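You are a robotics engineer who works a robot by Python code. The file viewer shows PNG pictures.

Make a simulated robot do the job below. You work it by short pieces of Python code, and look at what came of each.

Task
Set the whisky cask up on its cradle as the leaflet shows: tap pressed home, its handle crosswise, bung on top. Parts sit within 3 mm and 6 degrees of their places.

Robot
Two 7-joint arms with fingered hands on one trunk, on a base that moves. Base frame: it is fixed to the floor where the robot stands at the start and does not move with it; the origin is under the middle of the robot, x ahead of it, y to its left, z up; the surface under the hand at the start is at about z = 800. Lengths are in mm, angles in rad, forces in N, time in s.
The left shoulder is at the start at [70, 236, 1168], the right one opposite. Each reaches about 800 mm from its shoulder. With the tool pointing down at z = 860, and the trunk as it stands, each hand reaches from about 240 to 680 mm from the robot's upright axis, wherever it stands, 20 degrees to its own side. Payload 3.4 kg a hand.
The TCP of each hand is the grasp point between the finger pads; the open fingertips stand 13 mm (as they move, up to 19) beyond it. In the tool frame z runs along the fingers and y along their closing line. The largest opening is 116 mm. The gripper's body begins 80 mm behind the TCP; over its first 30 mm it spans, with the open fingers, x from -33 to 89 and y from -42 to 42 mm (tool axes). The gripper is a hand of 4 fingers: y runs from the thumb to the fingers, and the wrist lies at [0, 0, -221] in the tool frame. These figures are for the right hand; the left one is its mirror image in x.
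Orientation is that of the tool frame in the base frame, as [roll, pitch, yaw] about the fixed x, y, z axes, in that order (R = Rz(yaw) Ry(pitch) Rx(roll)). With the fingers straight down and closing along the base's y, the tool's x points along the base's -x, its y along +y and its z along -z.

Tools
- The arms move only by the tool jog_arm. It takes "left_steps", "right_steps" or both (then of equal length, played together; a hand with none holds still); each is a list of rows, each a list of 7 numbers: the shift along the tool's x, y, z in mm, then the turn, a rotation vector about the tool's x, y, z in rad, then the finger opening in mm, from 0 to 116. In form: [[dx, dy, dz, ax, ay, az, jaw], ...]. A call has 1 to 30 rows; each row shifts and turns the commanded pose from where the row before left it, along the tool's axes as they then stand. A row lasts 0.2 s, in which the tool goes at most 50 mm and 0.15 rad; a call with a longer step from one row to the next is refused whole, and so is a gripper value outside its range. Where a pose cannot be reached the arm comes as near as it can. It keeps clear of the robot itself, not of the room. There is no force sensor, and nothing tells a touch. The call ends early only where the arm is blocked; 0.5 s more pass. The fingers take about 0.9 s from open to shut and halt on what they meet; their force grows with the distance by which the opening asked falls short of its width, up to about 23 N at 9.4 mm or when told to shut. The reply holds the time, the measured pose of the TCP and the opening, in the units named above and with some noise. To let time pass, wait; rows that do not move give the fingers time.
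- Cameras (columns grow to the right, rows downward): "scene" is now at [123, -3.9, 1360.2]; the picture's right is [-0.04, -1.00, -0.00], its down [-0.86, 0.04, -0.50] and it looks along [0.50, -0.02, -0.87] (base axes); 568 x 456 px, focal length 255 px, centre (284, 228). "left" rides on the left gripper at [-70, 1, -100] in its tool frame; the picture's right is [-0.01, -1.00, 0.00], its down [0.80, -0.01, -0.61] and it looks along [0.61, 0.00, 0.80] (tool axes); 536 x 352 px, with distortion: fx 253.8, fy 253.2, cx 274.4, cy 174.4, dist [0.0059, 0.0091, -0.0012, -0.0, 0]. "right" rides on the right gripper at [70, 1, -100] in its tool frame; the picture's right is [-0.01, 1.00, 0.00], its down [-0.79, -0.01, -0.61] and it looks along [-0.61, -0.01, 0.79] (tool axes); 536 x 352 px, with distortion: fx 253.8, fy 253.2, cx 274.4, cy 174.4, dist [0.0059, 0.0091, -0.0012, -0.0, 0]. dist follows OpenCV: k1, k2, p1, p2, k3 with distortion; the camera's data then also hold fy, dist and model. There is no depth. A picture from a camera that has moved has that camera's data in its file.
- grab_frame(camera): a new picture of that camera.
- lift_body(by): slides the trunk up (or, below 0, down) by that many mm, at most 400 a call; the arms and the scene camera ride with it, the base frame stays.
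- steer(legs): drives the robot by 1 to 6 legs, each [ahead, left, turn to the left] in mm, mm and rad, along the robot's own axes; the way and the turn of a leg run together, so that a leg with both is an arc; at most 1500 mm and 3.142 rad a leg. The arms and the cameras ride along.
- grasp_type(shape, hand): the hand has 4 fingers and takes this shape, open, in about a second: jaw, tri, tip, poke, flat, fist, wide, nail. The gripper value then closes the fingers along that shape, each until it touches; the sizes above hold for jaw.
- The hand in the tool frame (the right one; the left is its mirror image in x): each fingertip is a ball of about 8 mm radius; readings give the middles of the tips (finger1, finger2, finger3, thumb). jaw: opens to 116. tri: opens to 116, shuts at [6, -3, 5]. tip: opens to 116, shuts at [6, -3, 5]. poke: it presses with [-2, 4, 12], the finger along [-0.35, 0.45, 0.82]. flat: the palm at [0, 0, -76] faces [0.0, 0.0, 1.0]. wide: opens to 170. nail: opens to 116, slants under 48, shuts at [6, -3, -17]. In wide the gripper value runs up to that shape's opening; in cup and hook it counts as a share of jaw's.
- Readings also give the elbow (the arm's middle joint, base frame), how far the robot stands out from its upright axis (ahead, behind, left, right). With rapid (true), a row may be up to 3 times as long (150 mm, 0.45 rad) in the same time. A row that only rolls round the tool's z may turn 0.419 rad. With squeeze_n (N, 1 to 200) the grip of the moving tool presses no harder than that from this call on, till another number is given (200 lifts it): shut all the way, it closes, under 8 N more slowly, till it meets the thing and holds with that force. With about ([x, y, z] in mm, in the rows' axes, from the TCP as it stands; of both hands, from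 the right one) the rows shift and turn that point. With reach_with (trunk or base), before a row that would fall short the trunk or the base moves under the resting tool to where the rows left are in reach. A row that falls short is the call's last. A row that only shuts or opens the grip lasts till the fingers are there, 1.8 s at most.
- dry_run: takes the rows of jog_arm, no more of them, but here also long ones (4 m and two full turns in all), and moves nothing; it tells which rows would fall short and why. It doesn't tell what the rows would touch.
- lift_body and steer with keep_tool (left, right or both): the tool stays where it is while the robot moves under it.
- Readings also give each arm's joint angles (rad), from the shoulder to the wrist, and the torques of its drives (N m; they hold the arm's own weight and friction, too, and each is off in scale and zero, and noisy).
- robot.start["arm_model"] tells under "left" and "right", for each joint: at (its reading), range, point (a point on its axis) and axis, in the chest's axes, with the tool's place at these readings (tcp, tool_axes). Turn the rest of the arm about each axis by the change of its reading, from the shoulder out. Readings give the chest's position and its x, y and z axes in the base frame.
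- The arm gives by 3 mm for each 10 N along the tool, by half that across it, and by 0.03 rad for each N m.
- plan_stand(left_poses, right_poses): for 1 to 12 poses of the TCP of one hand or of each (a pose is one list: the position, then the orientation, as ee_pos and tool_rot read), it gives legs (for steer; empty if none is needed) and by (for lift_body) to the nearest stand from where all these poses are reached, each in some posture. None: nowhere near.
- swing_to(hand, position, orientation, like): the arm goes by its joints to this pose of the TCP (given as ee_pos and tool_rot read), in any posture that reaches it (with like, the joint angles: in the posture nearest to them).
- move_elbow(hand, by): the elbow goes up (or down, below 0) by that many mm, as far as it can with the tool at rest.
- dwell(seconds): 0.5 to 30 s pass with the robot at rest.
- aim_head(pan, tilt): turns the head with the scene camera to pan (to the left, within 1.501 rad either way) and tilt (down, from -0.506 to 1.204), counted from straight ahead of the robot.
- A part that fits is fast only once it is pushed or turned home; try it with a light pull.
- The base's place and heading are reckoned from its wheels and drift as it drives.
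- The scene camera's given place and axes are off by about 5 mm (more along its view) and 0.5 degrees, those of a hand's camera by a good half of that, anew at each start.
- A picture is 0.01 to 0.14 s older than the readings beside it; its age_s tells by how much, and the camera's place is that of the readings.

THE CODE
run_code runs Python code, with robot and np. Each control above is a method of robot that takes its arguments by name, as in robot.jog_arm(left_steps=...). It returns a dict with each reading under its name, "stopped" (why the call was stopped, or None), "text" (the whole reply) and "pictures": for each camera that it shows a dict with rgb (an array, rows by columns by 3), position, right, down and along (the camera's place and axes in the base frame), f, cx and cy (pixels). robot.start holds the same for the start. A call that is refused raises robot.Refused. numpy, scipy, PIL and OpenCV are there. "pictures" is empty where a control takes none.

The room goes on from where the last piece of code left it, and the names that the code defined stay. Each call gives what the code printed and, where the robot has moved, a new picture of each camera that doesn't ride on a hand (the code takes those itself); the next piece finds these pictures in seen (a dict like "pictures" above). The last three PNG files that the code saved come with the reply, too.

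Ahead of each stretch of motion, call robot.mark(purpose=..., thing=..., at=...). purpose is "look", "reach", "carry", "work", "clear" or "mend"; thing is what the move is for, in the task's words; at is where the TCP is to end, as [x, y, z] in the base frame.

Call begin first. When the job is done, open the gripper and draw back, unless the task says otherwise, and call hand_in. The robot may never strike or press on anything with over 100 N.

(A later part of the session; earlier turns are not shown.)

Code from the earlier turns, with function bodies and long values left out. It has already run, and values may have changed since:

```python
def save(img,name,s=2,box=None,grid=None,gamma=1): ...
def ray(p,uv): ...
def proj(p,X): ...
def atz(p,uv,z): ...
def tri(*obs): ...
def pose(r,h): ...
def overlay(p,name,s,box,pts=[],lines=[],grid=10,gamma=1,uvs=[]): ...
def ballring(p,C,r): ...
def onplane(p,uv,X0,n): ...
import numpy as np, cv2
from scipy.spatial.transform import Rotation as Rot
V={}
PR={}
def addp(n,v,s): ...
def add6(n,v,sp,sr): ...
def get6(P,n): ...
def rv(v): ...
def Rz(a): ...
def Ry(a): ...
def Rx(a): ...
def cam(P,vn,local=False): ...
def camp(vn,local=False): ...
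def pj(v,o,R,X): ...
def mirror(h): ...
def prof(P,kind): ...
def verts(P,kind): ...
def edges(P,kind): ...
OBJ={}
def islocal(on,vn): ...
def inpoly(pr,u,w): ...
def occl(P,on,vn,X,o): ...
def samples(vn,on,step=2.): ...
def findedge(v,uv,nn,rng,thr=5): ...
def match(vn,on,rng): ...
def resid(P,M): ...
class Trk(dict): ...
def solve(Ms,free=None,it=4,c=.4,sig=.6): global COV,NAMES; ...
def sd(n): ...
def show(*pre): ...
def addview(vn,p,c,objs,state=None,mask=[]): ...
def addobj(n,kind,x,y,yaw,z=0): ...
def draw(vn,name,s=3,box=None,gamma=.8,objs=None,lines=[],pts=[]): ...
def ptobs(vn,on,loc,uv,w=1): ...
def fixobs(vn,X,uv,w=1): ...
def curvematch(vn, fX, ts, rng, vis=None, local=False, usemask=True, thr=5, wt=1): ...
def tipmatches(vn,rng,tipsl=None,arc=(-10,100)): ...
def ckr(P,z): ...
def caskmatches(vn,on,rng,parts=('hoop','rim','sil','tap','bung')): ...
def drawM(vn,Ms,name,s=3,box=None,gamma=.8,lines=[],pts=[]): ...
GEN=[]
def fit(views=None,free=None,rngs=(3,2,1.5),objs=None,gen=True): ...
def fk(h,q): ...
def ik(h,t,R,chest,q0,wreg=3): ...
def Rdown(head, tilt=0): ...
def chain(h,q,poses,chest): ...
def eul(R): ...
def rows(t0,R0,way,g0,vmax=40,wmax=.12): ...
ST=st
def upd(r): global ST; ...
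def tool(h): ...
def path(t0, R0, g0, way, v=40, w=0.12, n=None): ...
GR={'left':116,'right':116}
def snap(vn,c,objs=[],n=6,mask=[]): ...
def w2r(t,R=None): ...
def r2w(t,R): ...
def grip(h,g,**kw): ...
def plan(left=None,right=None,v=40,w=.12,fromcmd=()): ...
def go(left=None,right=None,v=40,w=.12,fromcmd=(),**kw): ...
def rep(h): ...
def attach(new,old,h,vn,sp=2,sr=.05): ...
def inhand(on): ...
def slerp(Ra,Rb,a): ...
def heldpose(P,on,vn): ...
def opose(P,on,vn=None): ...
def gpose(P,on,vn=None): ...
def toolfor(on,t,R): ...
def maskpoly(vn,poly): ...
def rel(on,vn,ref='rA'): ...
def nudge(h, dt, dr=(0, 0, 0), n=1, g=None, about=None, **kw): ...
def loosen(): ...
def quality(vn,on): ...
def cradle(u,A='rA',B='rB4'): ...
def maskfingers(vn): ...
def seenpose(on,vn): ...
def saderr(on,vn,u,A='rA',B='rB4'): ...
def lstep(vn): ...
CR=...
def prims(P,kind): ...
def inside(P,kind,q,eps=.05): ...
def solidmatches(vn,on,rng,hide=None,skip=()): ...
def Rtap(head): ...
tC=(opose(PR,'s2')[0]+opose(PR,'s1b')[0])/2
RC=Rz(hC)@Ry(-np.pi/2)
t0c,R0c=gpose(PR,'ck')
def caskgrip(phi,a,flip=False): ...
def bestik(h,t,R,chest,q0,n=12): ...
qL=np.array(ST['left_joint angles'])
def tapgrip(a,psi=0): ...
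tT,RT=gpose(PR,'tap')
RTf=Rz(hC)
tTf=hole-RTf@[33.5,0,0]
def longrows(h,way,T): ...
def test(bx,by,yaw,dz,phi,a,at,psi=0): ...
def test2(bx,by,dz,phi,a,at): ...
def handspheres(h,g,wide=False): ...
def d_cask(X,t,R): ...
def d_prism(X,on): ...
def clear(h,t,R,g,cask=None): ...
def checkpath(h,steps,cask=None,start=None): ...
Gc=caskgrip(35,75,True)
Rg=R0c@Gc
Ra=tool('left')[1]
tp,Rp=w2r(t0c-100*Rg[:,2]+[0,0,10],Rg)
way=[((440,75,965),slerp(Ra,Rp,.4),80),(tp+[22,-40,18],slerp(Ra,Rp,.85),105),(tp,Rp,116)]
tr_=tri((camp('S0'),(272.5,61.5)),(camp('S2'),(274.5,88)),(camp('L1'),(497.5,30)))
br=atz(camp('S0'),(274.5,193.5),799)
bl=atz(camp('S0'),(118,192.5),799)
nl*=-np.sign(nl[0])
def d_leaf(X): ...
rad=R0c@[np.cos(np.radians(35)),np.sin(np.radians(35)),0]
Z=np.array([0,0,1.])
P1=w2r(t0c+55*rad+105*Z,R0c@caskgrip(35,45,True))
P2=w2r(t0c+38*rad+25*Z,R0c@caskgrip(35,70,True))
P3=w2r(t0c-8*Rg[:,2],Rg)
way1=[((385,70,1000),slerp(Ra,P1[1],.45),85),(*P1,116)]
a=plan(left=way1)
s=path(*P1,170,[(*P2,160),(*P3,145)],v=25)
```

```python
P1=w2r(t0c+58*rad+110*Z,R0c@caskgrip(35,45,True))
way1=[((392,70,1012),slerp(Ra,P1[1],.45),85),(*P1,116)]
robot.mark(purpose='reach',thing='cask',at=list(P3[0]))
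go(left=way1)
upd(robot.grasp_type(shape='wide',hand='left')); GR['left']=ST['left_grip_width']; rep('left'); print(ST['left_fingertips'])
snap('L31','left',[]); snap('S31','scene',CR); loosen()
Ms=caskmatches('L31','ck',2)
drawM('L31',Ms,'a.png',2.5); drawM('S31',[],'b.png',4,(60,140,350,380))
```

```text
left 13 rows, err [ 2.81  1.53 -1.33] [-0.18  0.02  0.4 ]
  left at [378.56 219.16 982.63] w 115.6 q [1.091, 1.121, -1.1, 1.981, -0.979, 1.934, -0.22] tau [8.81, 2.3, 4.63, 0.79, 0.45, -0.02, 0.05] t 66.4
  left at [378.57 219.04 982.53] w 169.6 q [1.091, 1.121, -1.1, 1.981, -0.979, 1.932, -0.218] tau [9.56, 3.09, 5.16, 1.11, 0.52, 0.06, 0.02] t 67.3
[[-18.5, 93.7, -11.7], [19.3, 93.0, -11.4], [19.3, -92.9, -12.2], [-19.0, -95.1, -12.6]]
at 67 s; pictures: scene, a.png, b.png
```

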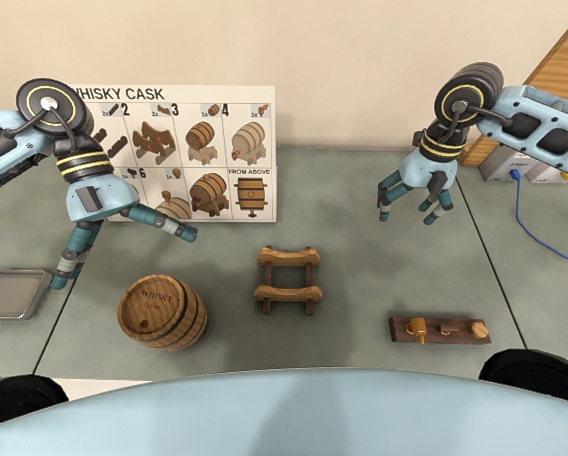

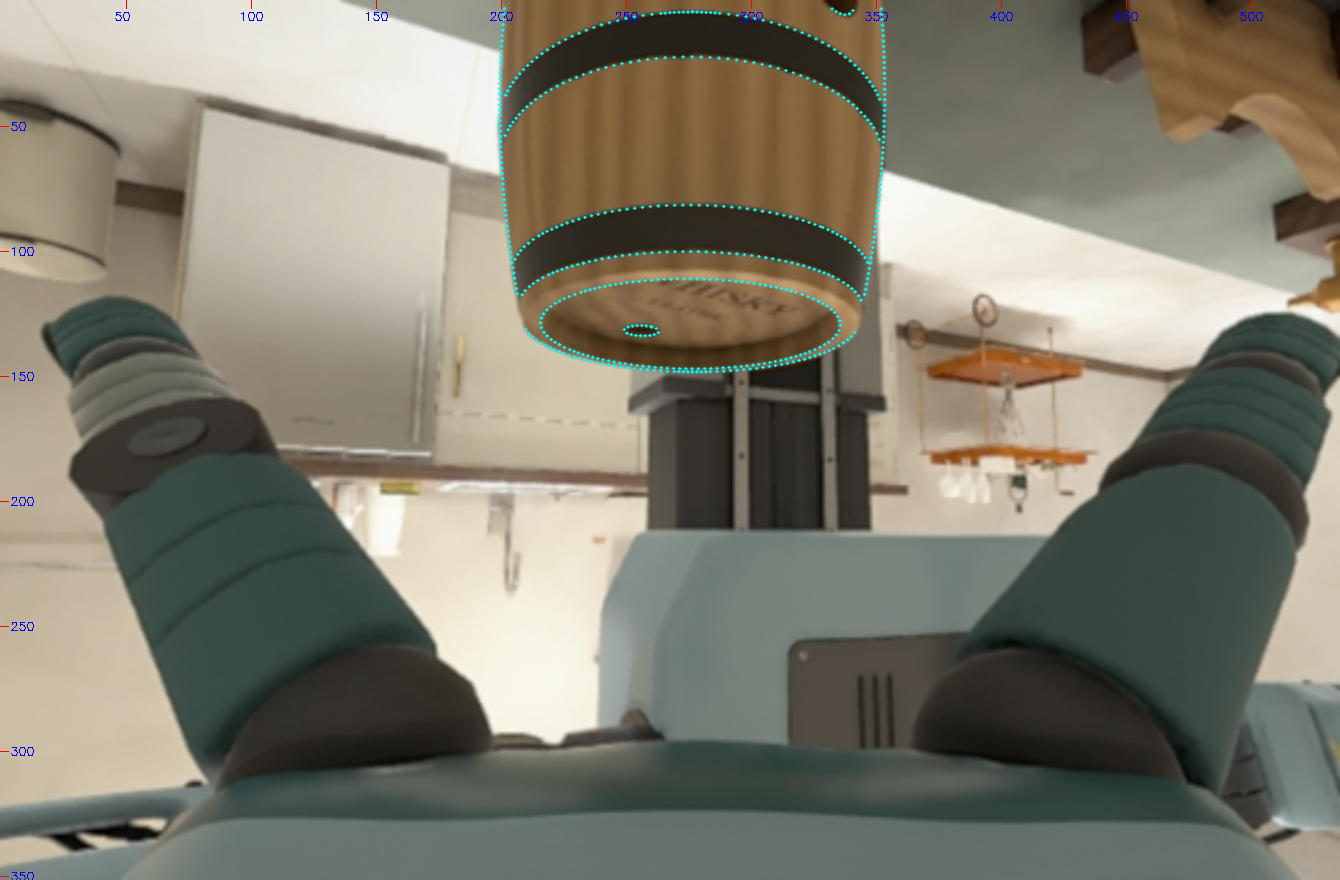

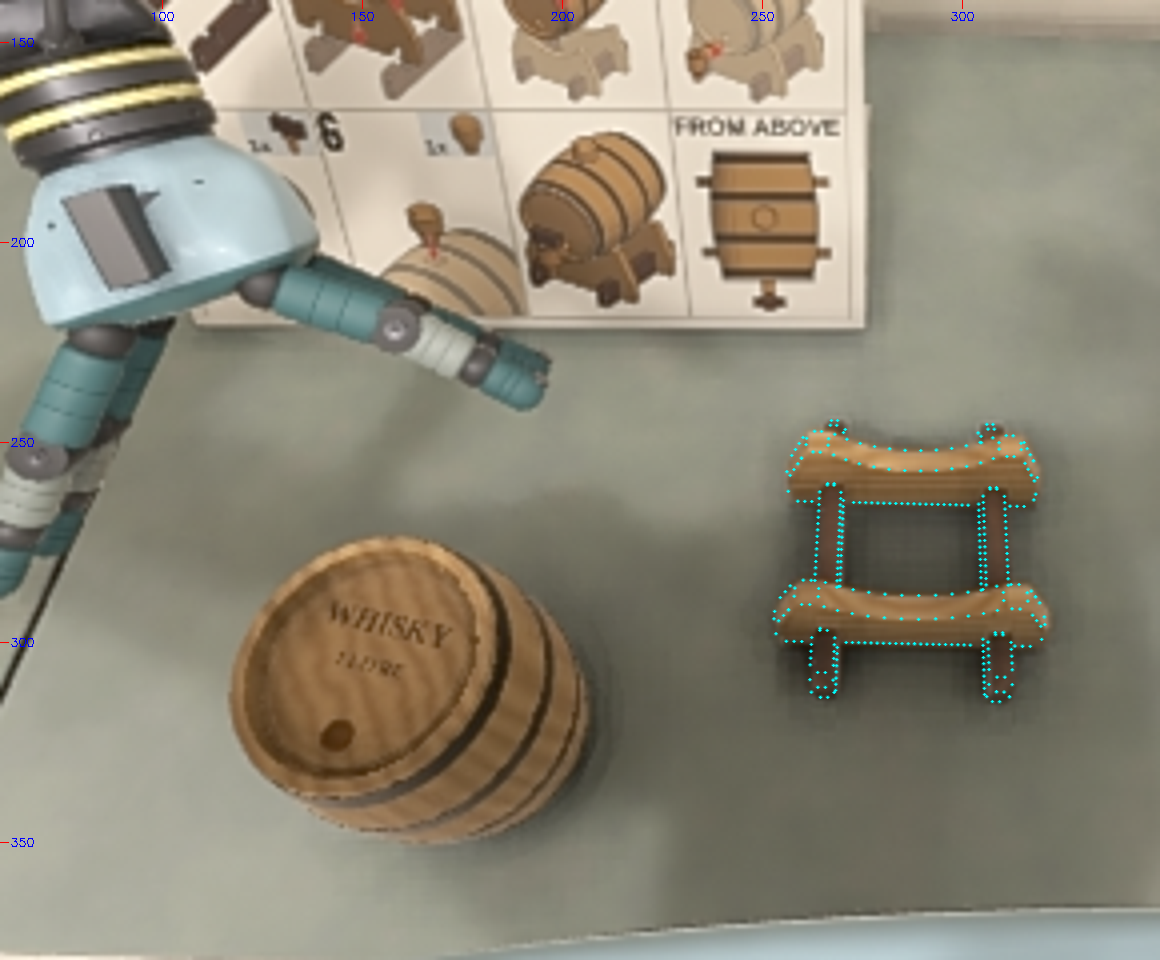

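```python
GEN.append(('L31','ck',lambda r:caskmatches('L31','ck',r,('hoop','sil','tap'))))
fit(['L31','S31','L30','R30','L20'],free=['ck','v_L31','v_S31','v_L30','v_R30','v_L20']+CR,rngs=(2,1.2)); show('ck','v_L31',*CR)
t0c,R0c=gpose(PR,'ck'); Rg=R0c@Gc
P2=w2r(t0c+42*rad+16*Z,R0c@caskgrip(35,72,True))
go(left=[(*P2,140)],v=25); print(ST['left_fingertips'])
snap('L32','left',[]); snap('S32','scene',CR); loosen()
Ms=caskmatches('L32','ck',2)
drawM('L32',Ms,'a.png',2.5); drawM('S32',[],'b.png',6,(40,170,260,380))
```

```text
ck [323.95 196.72   0.  ] [  0.     0.   -14.53] +- [0.47 0.49 0.  ] [0.   0.   0.18]
v_L31 [ 0.69 -0.12  0.22] [0.06 0.01 0.05] +- [0.46 0.47 0.16] [0.06 0.06 0.11]
s2 [362.56 -21.49   0.6 ] [-0.01  0.   86.24] +- [0.36 0.38 0.51] [0.26 0.   0.1 ]
s1b [443.2  -26.57   0.  ] [-0.26  0.   86.09] +- [0.26 0.29 0.  ] [0.   0.   0.11]
rA3 [406.03  20.66   0.  ] [ 0.   0.  -3.3] +- [0.31 0.28 0.  ] [0.   0.   0.09]
rB6 [399.8  -69.24   0.  ] [ 0.    0.   -3.27] +- [0.26 0.25 0.  ] [0.   0.   0.13]
left 5 rows, err [-2.1  -1.65  1.03] [0.24 0.06 0.05]
  left at [359.44 210.22 890.99] w 138.4 q [0.93, 0.927, -1.358, 1.571, -0.894, 1.965, -0.494] tau [10.85, 3.13, 4.34, 1.83, 0.56, 0.26, -0.03] t 69.0
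[[-19.5, 77.1, -1.8], [18.5, 77.3, -1.7], [18.7, -76.9, -1.9], [-18.9, -77.9, -3.5]]
at 69 s; pictures: scene, a.png, b.png
```

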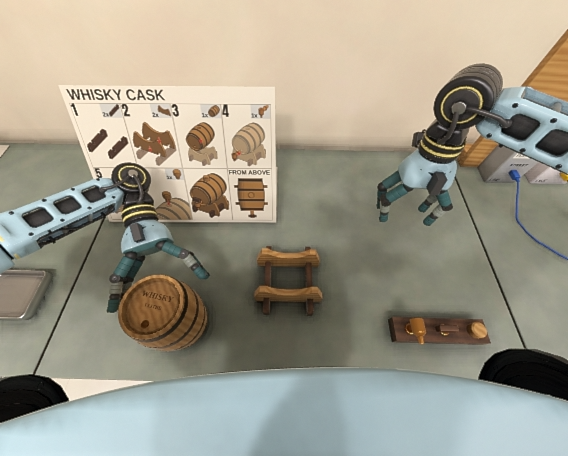

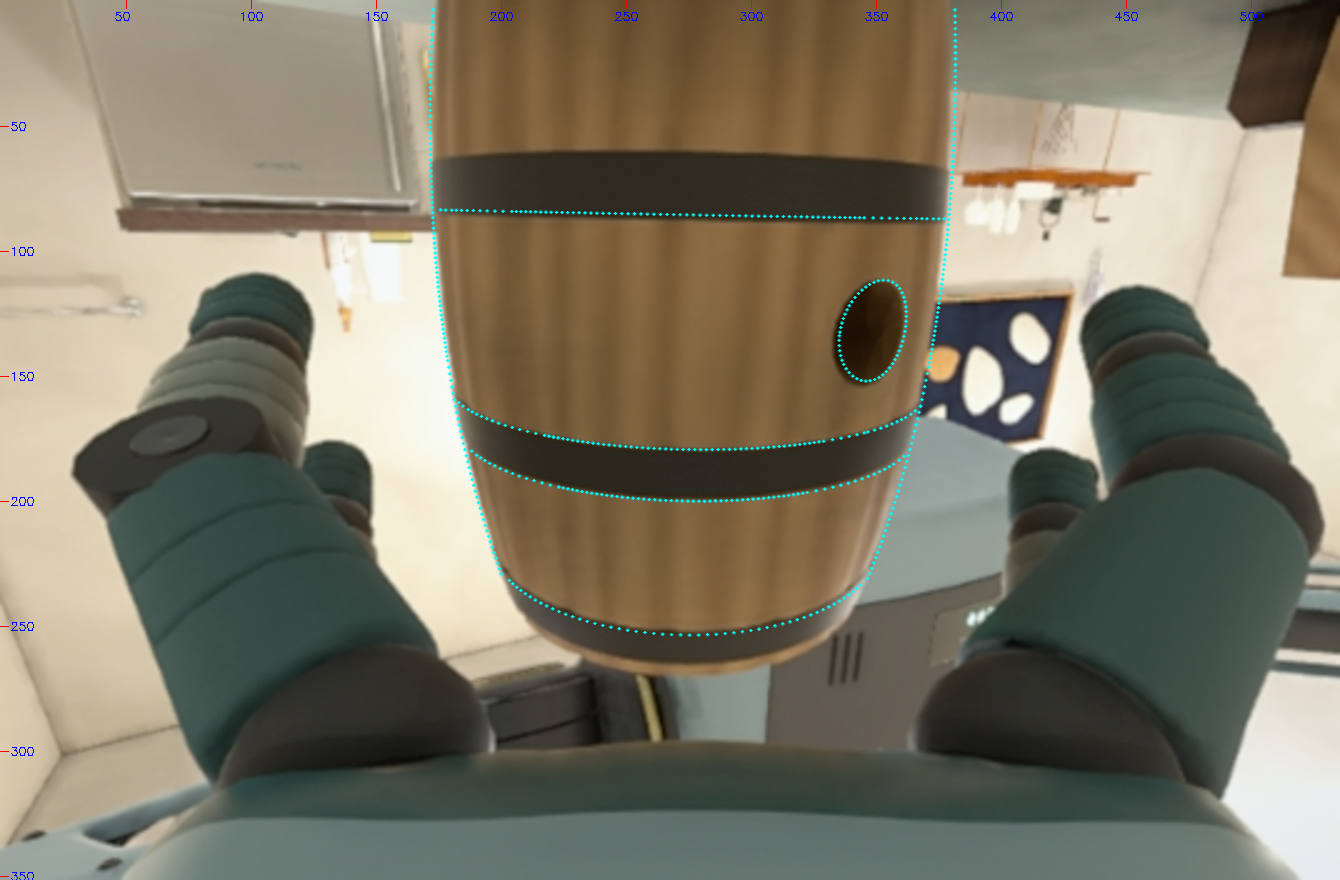

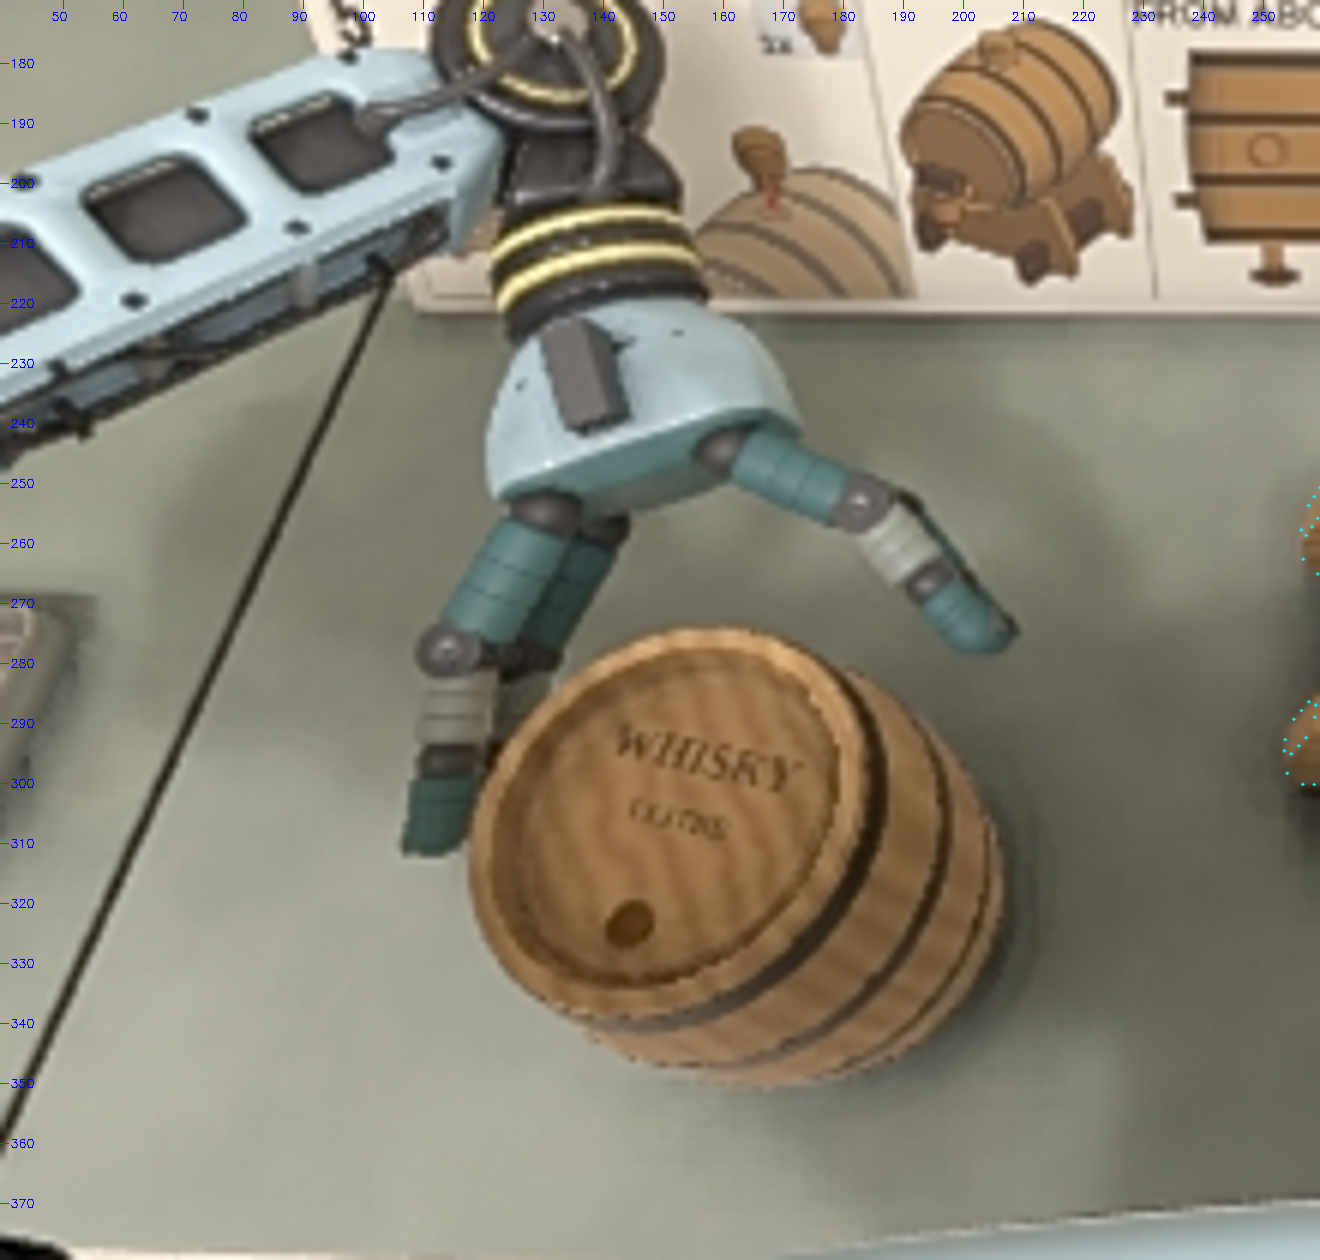

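```python
def intool(vn,uv,x):
    p=camp(vn,True); t,R=V[vn]['tool'][V[vn]['cam']] if 'tool' in V[vn] else None
    return R.T@(onplane(p,uv,t+R@[x,0,0],R[:,0])-t)
print('knuckle 140',intool('L32',(67,173),-29),'116',intool('L0',(95,165),-29),'closed',intool('L25',(155,153),-29),'50',intool('L17',(108,161),-29))
GEN.append(('L32','ck',lambda r:caskmatches('L32','ck',r,('hoop','sil','bung'))))
fit(['L31','L32','L20','S0','L0','S2'],free=['ck','c_','v_L31','v_L32','v_L20'],rngs=(2,1.2)); show('ck','v_L32','c_')
t0c,R0c=gpose(PR,'ck'); Rg=R0c@Gc
P3=w2r(t0c-6*Rg[:,2]+[0,0,-2.5],Rg); print(clear('left',*P3,135,(t0c,R0c)))
a=plan(left=[(*P3,132)],v=12); print(robot.dry_run(**a)['text'])
```

```text
knuckle 140 [-29.    57.77 -48.03] 116 [-29.    52.82 -44.13] closed [-29.    38.09 -37.38] 50 [-29.    49.94 -42.03]
ck [323.19 196.92   0.  ] [  0.     0.   -14.61] +- [0.06 0.07 0.  ] [0.  0.  0.1]
v_L32 [ 1.26  0.51 -0.52] [ 0.01 -0.04 -0.08] +- [0.17 0.24 0.16] [0.04 0.06 0.09]
c_R=57.85(0.05) c_r=48.53(0.07) c_h=75.16(0.08) c_ri=43.78(0.14) c_z1=18.97(0.03) c_z2=28.96(0.04) c_z3=60.82(0.07) c_z4=70.82(0.09) c_e=27.98(0.18) c_rt=5.88(0.11) c_zh=66.81(0.16) c_rb=9.53(0.04)
{'table': np.float64(11.617545870479603), 'leaf': np.float64(48.40720482487315), 'cradle': np.float64(78.68831629166965), 'cask': np.float64(3.0055013257402337)}
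every row is in reach
left fingertips at the last pose, as now bent (base frame): [[307.0, 275.0, 855.0], [297.0, 272.0, 892.0], [350.0, 127.0, 892.0], [361.0, 130.0, 855.0]]
at 69 s; pictures: scene
```

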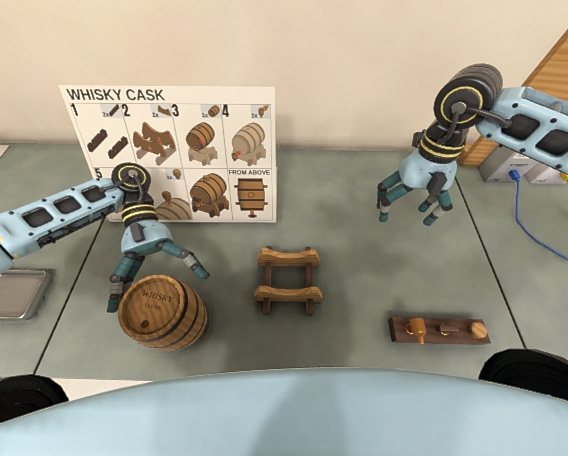

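```python
P3=w2r(t0c-4*Rg[:,2]+[0,0,-2],Rg)
go(left=[(*P3,136)],v=13); print(ST['left_fingertips'])
grip('left',0,squeeze_n=200)
snap('L33','left',[]); snap('S33','scene',CR); loosen()
attach('ckh','ck','left','L33',3,.05)
Ms=[]
for r in (4,3,2,1.2):
    Ms=caskmatches('L33','ckh',r,('hoop','sil','bung')); solve(Ms,['ckh'],c=max(.4,r/3))
show('ckh'); print(inhand('ckh')[1]); t,R=seenpose('ckh','L33'); print(t-t0c,np.degrees(Rot.from_matrix(R@R0c.T).as_rotvec()))
drawM('L33',Ms,'a.png',2.5); drawM('S33',[],'b.png',6,(40,190,260,380))
```

```text
left 5 rows, err [ 0.13  1.93 -0.04] [ 0.   -0.04 -0.01]
  left at [325.17 200.73 873.13] w 139.0 q [0.85, 0.953, -1.381, 1.646, -0.899, 1.897, -0.506] tau [8.99, 3.98, 4.05, 2.38, 0.64, 0.29, 0.06] t 70.5
[[-18.3, 75.9, -2.2], [18.9, 75.9, -1.4], [18.6, -75.9, -2.1], [-19.4, -78.1, -2.5]]
  left at [324.98 201.12 872.47] w 120.4 q [0.85, 0.953, -1.382, 1.646, -0.899, 1.897, -0.506] tau [9.16, 3.7, 4.58, 2.06, 0.75, 0.15, -0.01] t 72.0
[[-19.1, 63.1, 4.7], [19.7, 65.8, 3.8], [18.5, -73.3, 1.0], [-19.7, -69.1, 3.3]]
ckh [ 2.7  -2.53  4.59] [ 0.04  0.06 -0.02] +- [0.05 0.03 0.03] [0.06 0.04 0.04]
[[-0.21 -0.15  0.97]
 [-0.57  0.82 -0.  ]
 [-0.79 -0.55 -0.26]]
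[-0.38 -0.5  -0.25] [-0.01  0.06  0.04]
at 72 s; pictures: scene, a.png, b.png
```

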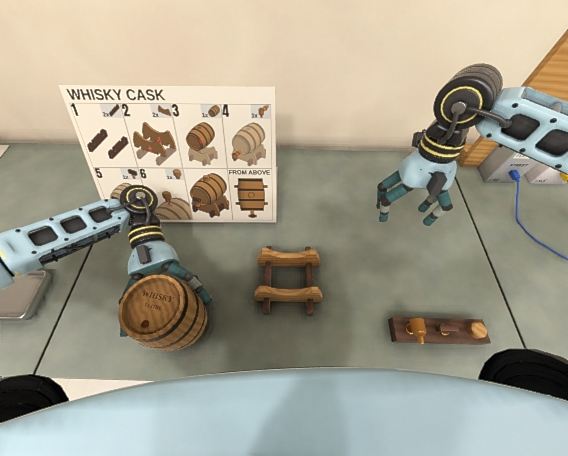

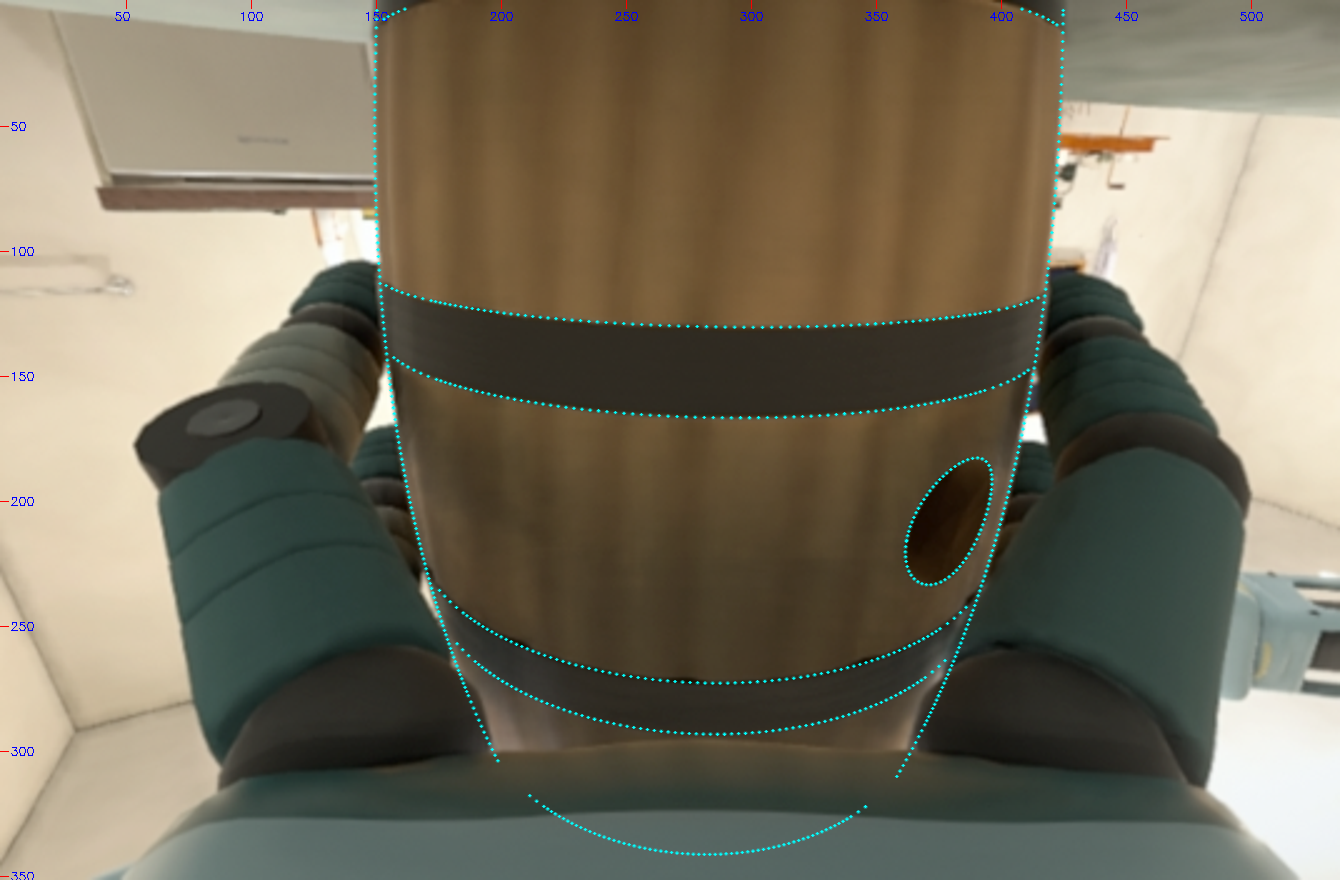

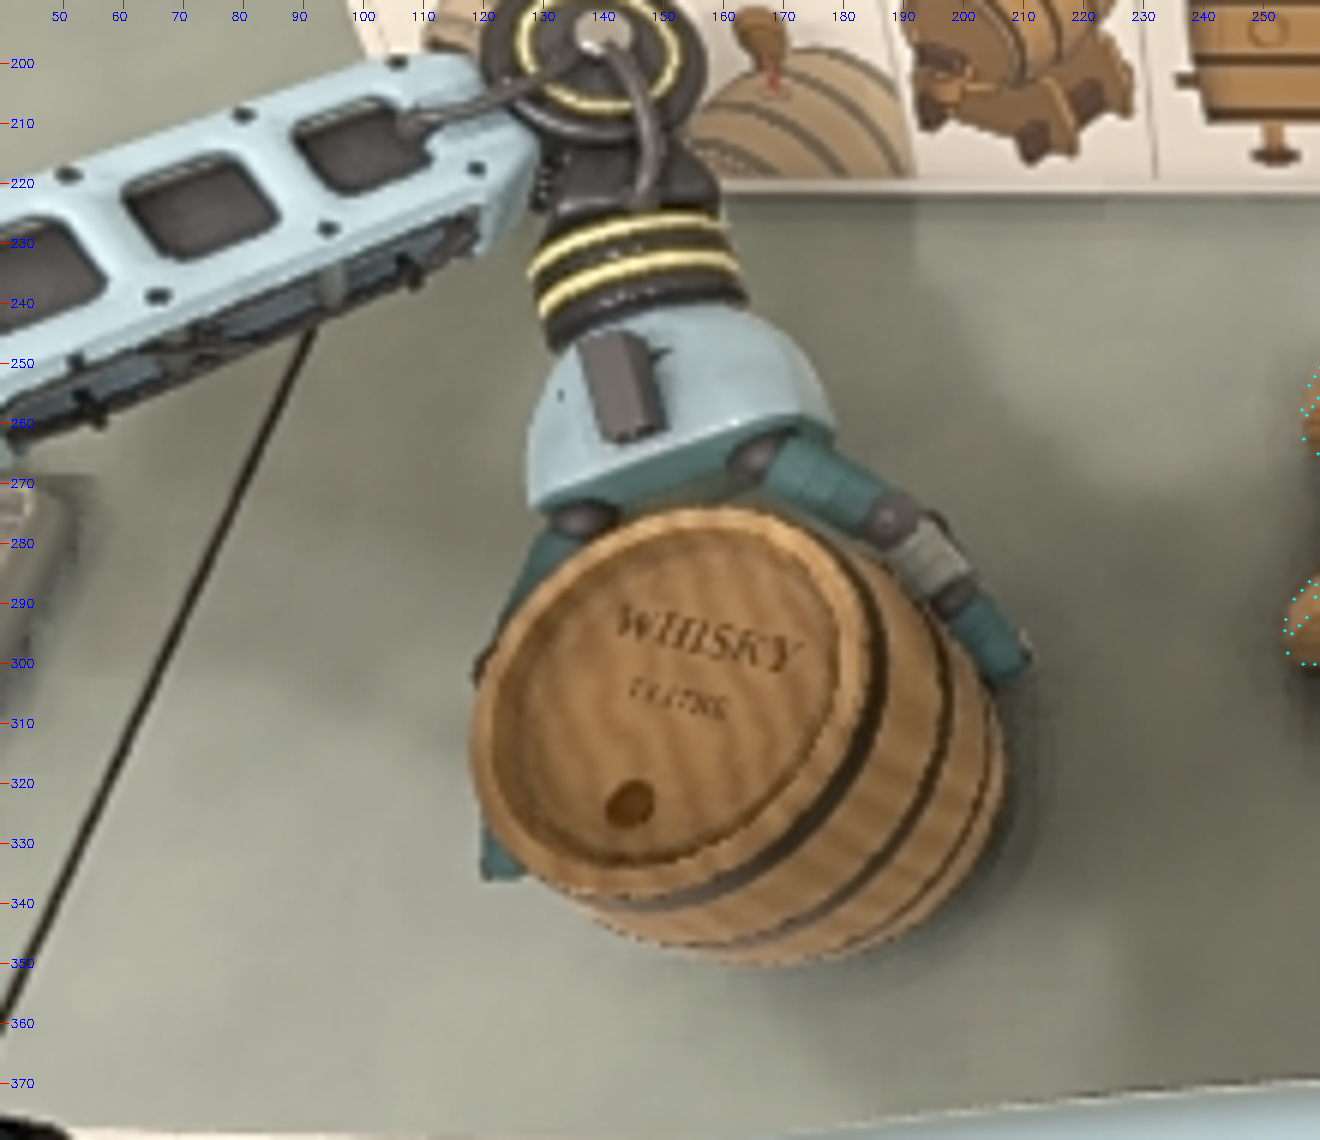

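```python
def fitck(vn,on='ckh',rngs=(4,3,2,1.2),parts=('hoop','sil','bung')):
    if V[vn]['cam']=='left': V[vn]['mask'][292:]=True
    add6(on,get6(PR,on),3,.05)
    for r in rngs:
        Ms=caskmatches(vn,on,r,parts); solve(Ms,[on],c=max(.4,r/3))
    show(on); print('resid',np.median(np.abs(np.concatenate([resid(PR,M) for M in Ms]))).round(2),sum(len(M['w']) for M in Ms)); return Ms
tg,Rgf=toolfor('ckh',tC,RC)
robot.mark(purpose='carry',thing='cask',at=list(tg))
nudge('left',[0,0,20],(0,0,0),3); print(ST['left_fingertips'])
snap('L34','left',[]); Ms=fitck('L34'); drawM('L34',Ms,'a.png',2)
```

```text
moved [ 0.74 -0.74 20.37] [ 0.02 -0.06  0.12]
  left at [325.72 200.38 892.84] w 110.5 q [0.871, 0.983, -1.361, 1.702, -0.864, 1.904, -0.459] tau [10.58, 3.47, 5.37, 2.57, 1.72, 0.9, -0.01] t 73.4
[[-19.2, 59.1, 5.5], [18.8, 61.3, 6.4], [19.5, -68.0, 3.5], [-19.7, -64.9, 4.6]]
ckh [ 2.48 -2.79  5.66] [ 0.25 -0.34 -0.07] +- [0.05 0.03 0.03] [0.06 0.05 0.04]
resid 0.25 571
at 73 s; pictures: scene, a.png
```

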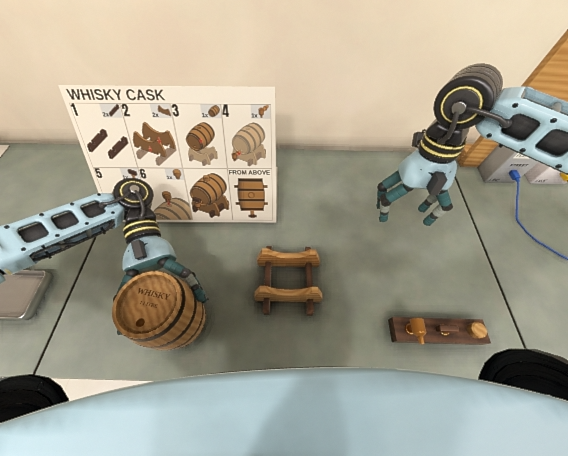

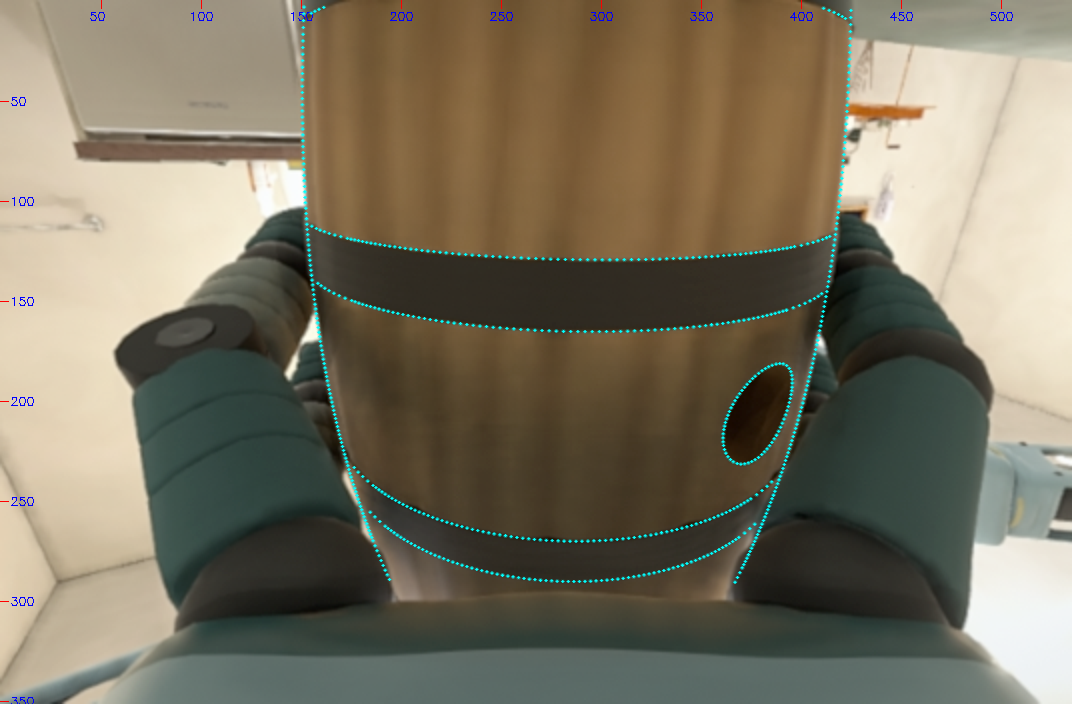

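```python
GR['left']=0
tl,Ra=tool('left'); tg,Rgf=toolfor('ckh',tC,RC); tm=np.array([478,75,965.])
way=[((385,165,935),slerp(Ra,Rgf,.42),0),(tm,Rgf,0)]
a=plan(left=way,v=30,w=.1); s=[r[:6]+[110] for r in a['left_steps']]
print(len(s),checkpath('left',s)); print(robot.dry_run(**a)['text'])
t,R=tool('left'); th,Rh=inhand('ckh'); an=np.linspace(0,6.28,24)
cs=np.array([[ckr(PR,z)*np.cos(x),ckr(PR,z)*np.sin(x),z] for z in np.linspace(-75,75,7) for x in an]); out=[]
for r in s:
    t=t+R@r[:3]; R=R@rv(r[3:6]); X=(cs@Rh.T+th)@R.T+t; out.append((X[:,2].min()-799,d_leaf(X).min(),min(d_prism(X,c).min() for c in CR)))
print(np.min(out,0))
q=chain('left',np.array(ST['left_joint angles']),[('a',)+w[:2] for w in way],np.array([92.8,-1,1168.3]))
```

```text
17 {'table': (37, 0), 'leaf': (63, 0), 'cradle': (93, 3)}
every row is in reach
left fingertips at the last pose, as now bent (base frame): [[500.0, 120.0, 931.0], [463.0, 119.0, 921.0], [455.0, 15.0, 997.0], [492.0, 20.0, 1003.0]]
[20.88 64.6  45.17]
   left a [ 1.13  1.14 -1.32  2.02 -1.02  1.56 -0.54] err 0.0 elbow [ 289.  473. 1116.] ext 357
   left a [ 1.16  1.13 -1.26  2.36 -1.72  1.   -0.36] err 0.3 elbow [ 292.  472. 1121.] ext 275
at 73 s; pictures: scene
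```

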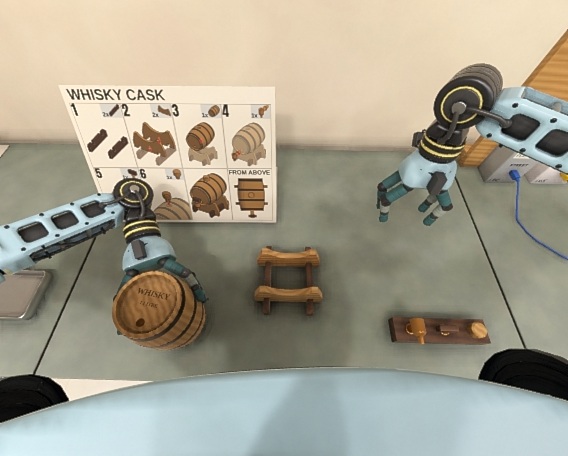

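```python
go(left=way,v=30,w=.1)
snap('L35','left',[]); Ms=fitck('L35'); drawM('L35',Ms,'a.png',2)
q=get6(PR,'ckh')
if q[2]<10 and 100<ST['left_grip_width']<118:
    r=upd(robot.steer(legs=[[-250,0,0]],keep_tool='left')); print(r['text'])
    STAND=2; add6('stand2',get6(PR,'stand1'),[6,6,.5],[.001,.001,.015])
    snap('L36','left',[]); Ms=fitck('L36'); snap('S36','scene',CR); snap('R36','right',[]); loosen()
    drawM('S36',[],'b.png',4,(130,100,480,300)); drawM('R36',[],'c.png',2)
```

```text
left 17 rows, err [-2.22 -1.63  0.27] [-0.28  0.4  -0.75]
  left at [475.78  73.37 965.27] w 110.4 q [1.038, 1.11, -1.119, 2.37, -1.738, 1.058, -0.374] tau [9.87, 2.11, 6.62, 1.83, -0.07, -1.41, 0.03] t 77.2
ckh [ 2.45 -2.58  6.57] [ 0.44 -0.87 -0.07] +- [0.05 0.03 0.03] [0.06 0.04 0.04]
resid 0.25 617
t: 82.8
left_ee_pos: [485.4, 75.6, 964.1]
left_tool_rot: [-2.517, 0.21, -3.06]
left_grip_width: 110.1
left_shape: wide
left_fingertips: [[-19.2, 59.1, 5.5], [18.8, 61.3, 6.4], [18.7, -67.3, 2.6], [-19.2, -65.7, 3.0]]
left_joint angles: [1.264, 0.471, -1.103, 1.134, -1.564, 1.21, -1.035]
left_joint torques: [18.44, 0.98, 7.06, 3.13, 0.61, -1.12, 0.01]
left_elbow: [162.6, 340.2, 1101.9]
right_ee_pos: [246.9, -257.3, 931.2]
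right_tool_rot: [3.14, 0.175, -0.138]
right_grip_width: 69.6
right_shape: jaw
right_fingertips: [[18.8, 41.1, 5.4], [-19.4, 41.9, 4.4], [-19.3, -42.6, 4.0], [18.7, -43.4, 4.9]]
right_joint angles: [1.388, 1.136, -1.414, 1.984, -1.504, 1.686, -0.581]
right_joint torques: [8.63, 1.72, 6.66, 0.42, 0.1, 0.0, -0.05]
right_elbow: [55.6, -468.9, 1147.7]
trunk travel left (down, up): [-675.0, 265.0]
robot x, y, heading: [-153.2, 4.8, -0.001]
stands out: [707.0, 263.0, 413.0, 540.0]
chest position: [-147.2, 2.0, 1169.4]
chest axes: [[1.0, 0.0012, -0.0044], [-0.0012, 1.0, 0.0005], [0.0044, -0.0005, 1.0]]
head pan, tilt: [-0.042, 1.044]
ckh [ 2.42 -2.69  6.63] [ 0.54 -0.73 -0.07] +- [0.05 0.03 0.03] [0.06 0.04 0.04]
resid 0.24 632
at 83 s; pictures: scene, a.png, b.png, c.png
```

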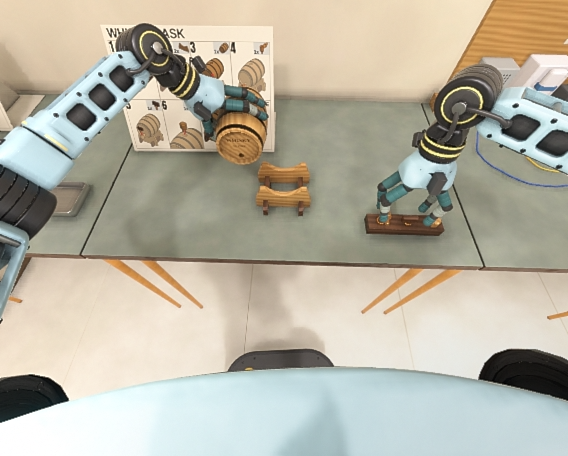

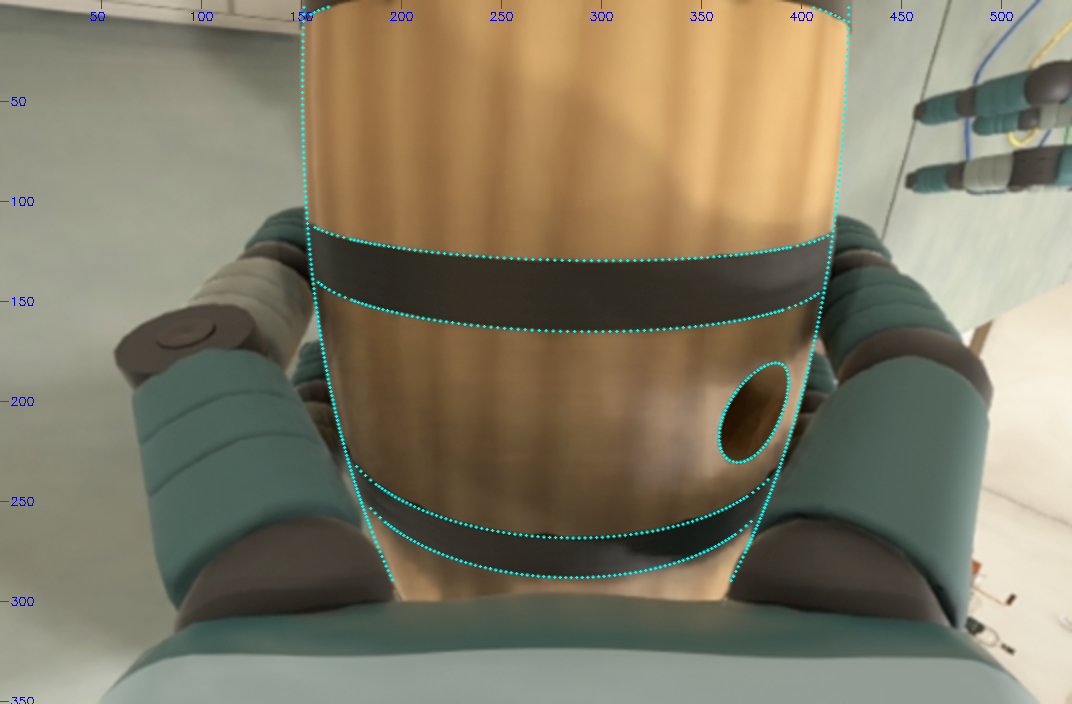

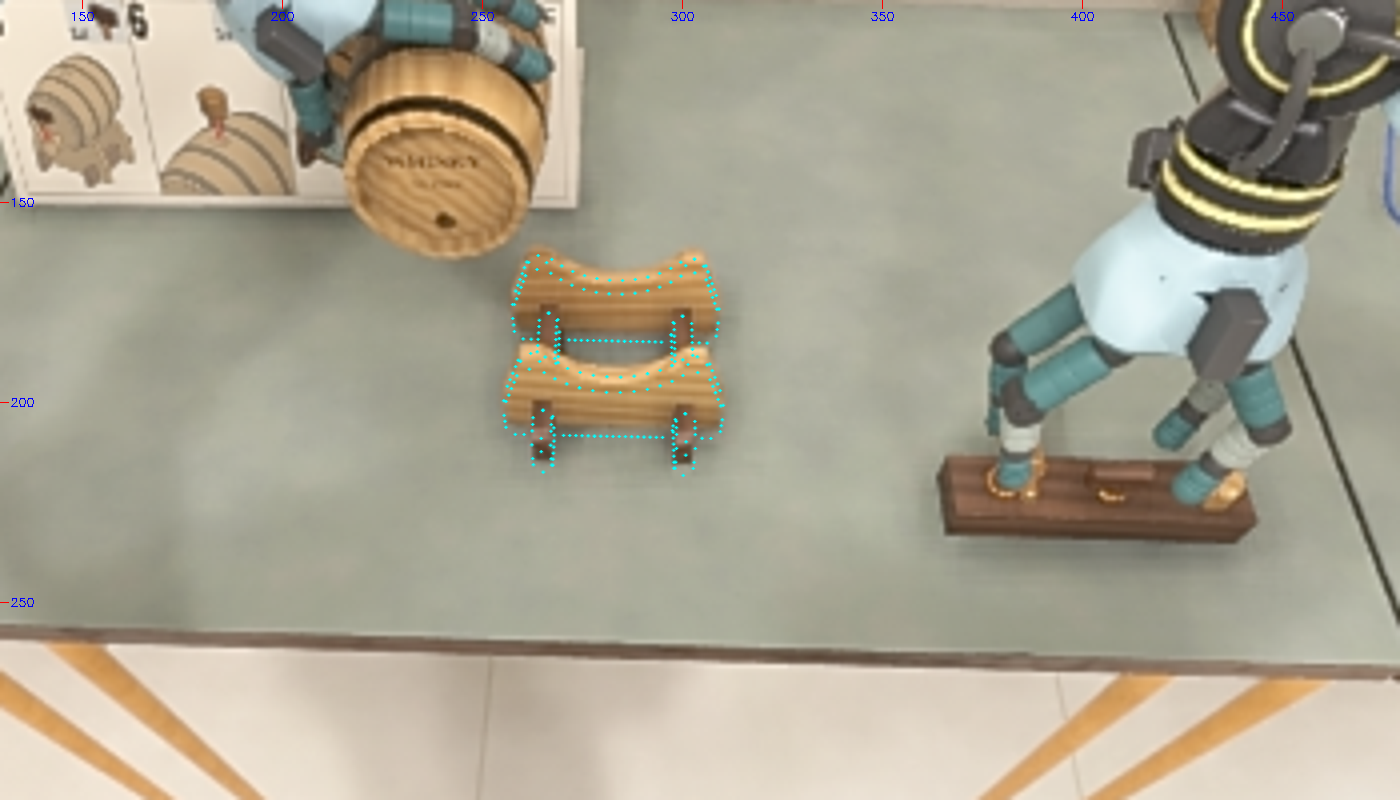

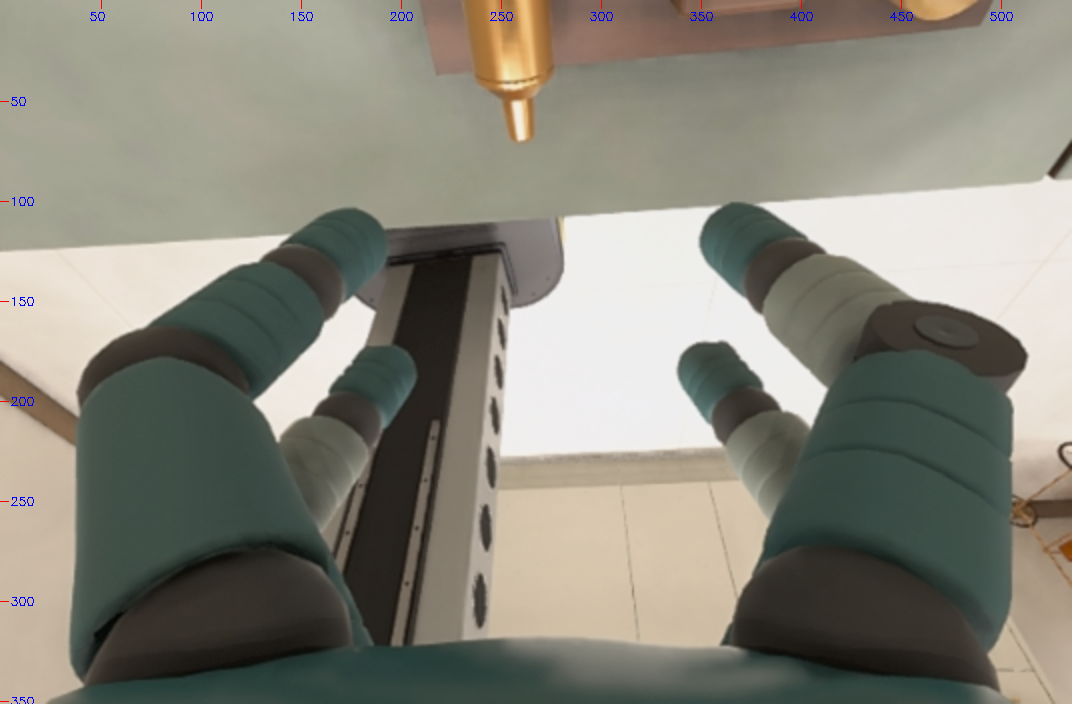

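```python
PR['stand2.0']-=7.5
GEN.append(('R36','tap',lambda r:solidmatches('R36','tap',r,skip=(3,4,5,6))))
Ms=fit(['S36','R36'],free=['stand2','v_S36','v_R36'],rngs=(3,2,1.2)); show('stand2','v_R36','v_S36')
Ms+=caskmatches('S36','ckh',1.5,('rim','tap'))
drawM('S36',Ms,'a.png',9,(205,100,325,225)); drawM('R36',Ms,'b.png',8,(210,0,310,85))
tC=(opose(PR,'s2')[0]+opose(PR,'s1b')[0])/2; tC[2]=PR['zt']+103.6; d=opose(PR,'s1b')[0]-opose(PR,'s2')[0]; hC=(np.arctan2(d[1],d[0])+PR['rA3.5']+PR['rB6.5'])/3; RC=Rz(hC)@Ry(-np.pi/2); print(tC,np.degrees(hC))
tg,Rgf=toolfor('ckh',tC,RC); print(tg,clear('left',*r2w(tg,Rgf),112))
tT,RT=gpose(PR,'tap'); G=tapgrip(30); pre=w2r(tT-62*(RT@G)[:,2],RT@G)
a=plan(left=[(tg+[15,15,50],Rgf,0),(tg+[0,0,24],Rgf,0)],right=[(*pre,60)],v=22); print(robot.dry_run(**a)['text'])
```

```text
stand2 [-5.87 -0.9   0.15] [-0.01  0.01  0.22] +- [0.89 0.65 0.45] [0.06 0.06 0.19]
v_R36 [-0.03 -0.14  0.1 ] [-0.01  0.    0.01] +- [0.56 0.53 0.54] [0.11 0.11 0.11]
v_S36 [-0.01  0.04 -0.01] [0.03 0.   0.02] +- [0.3  0.29 0.3 ] [0.07 0.06 0.08]
[402.88 -24.03 902.66] -3.3923569140083467
[409.73 -17.06 906.78] {'table': np.float64(55.90390926344958), 'leaf': np.float64(143.19856018923176), 'cradle': np.float64(6.629137853921314)}
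every row is in reach
left fingertips at the last pose, as now bent (base frame): [[431.0, 30.0, 898.0], [395.0, 28.0, 889.0], [387.0, -75.0, 964.0], [425.0, -71.0, 970.0]]
right fingertips at the last pose, as now bent (base frame): [[331.0, -301.0, 899.0], [299.0, -298.0, 919.0], [305.0, -214.0, 919.0], [338.0, -216.0, 899.0]]
at 83 s; pictures: scene, a.png, b.png
```

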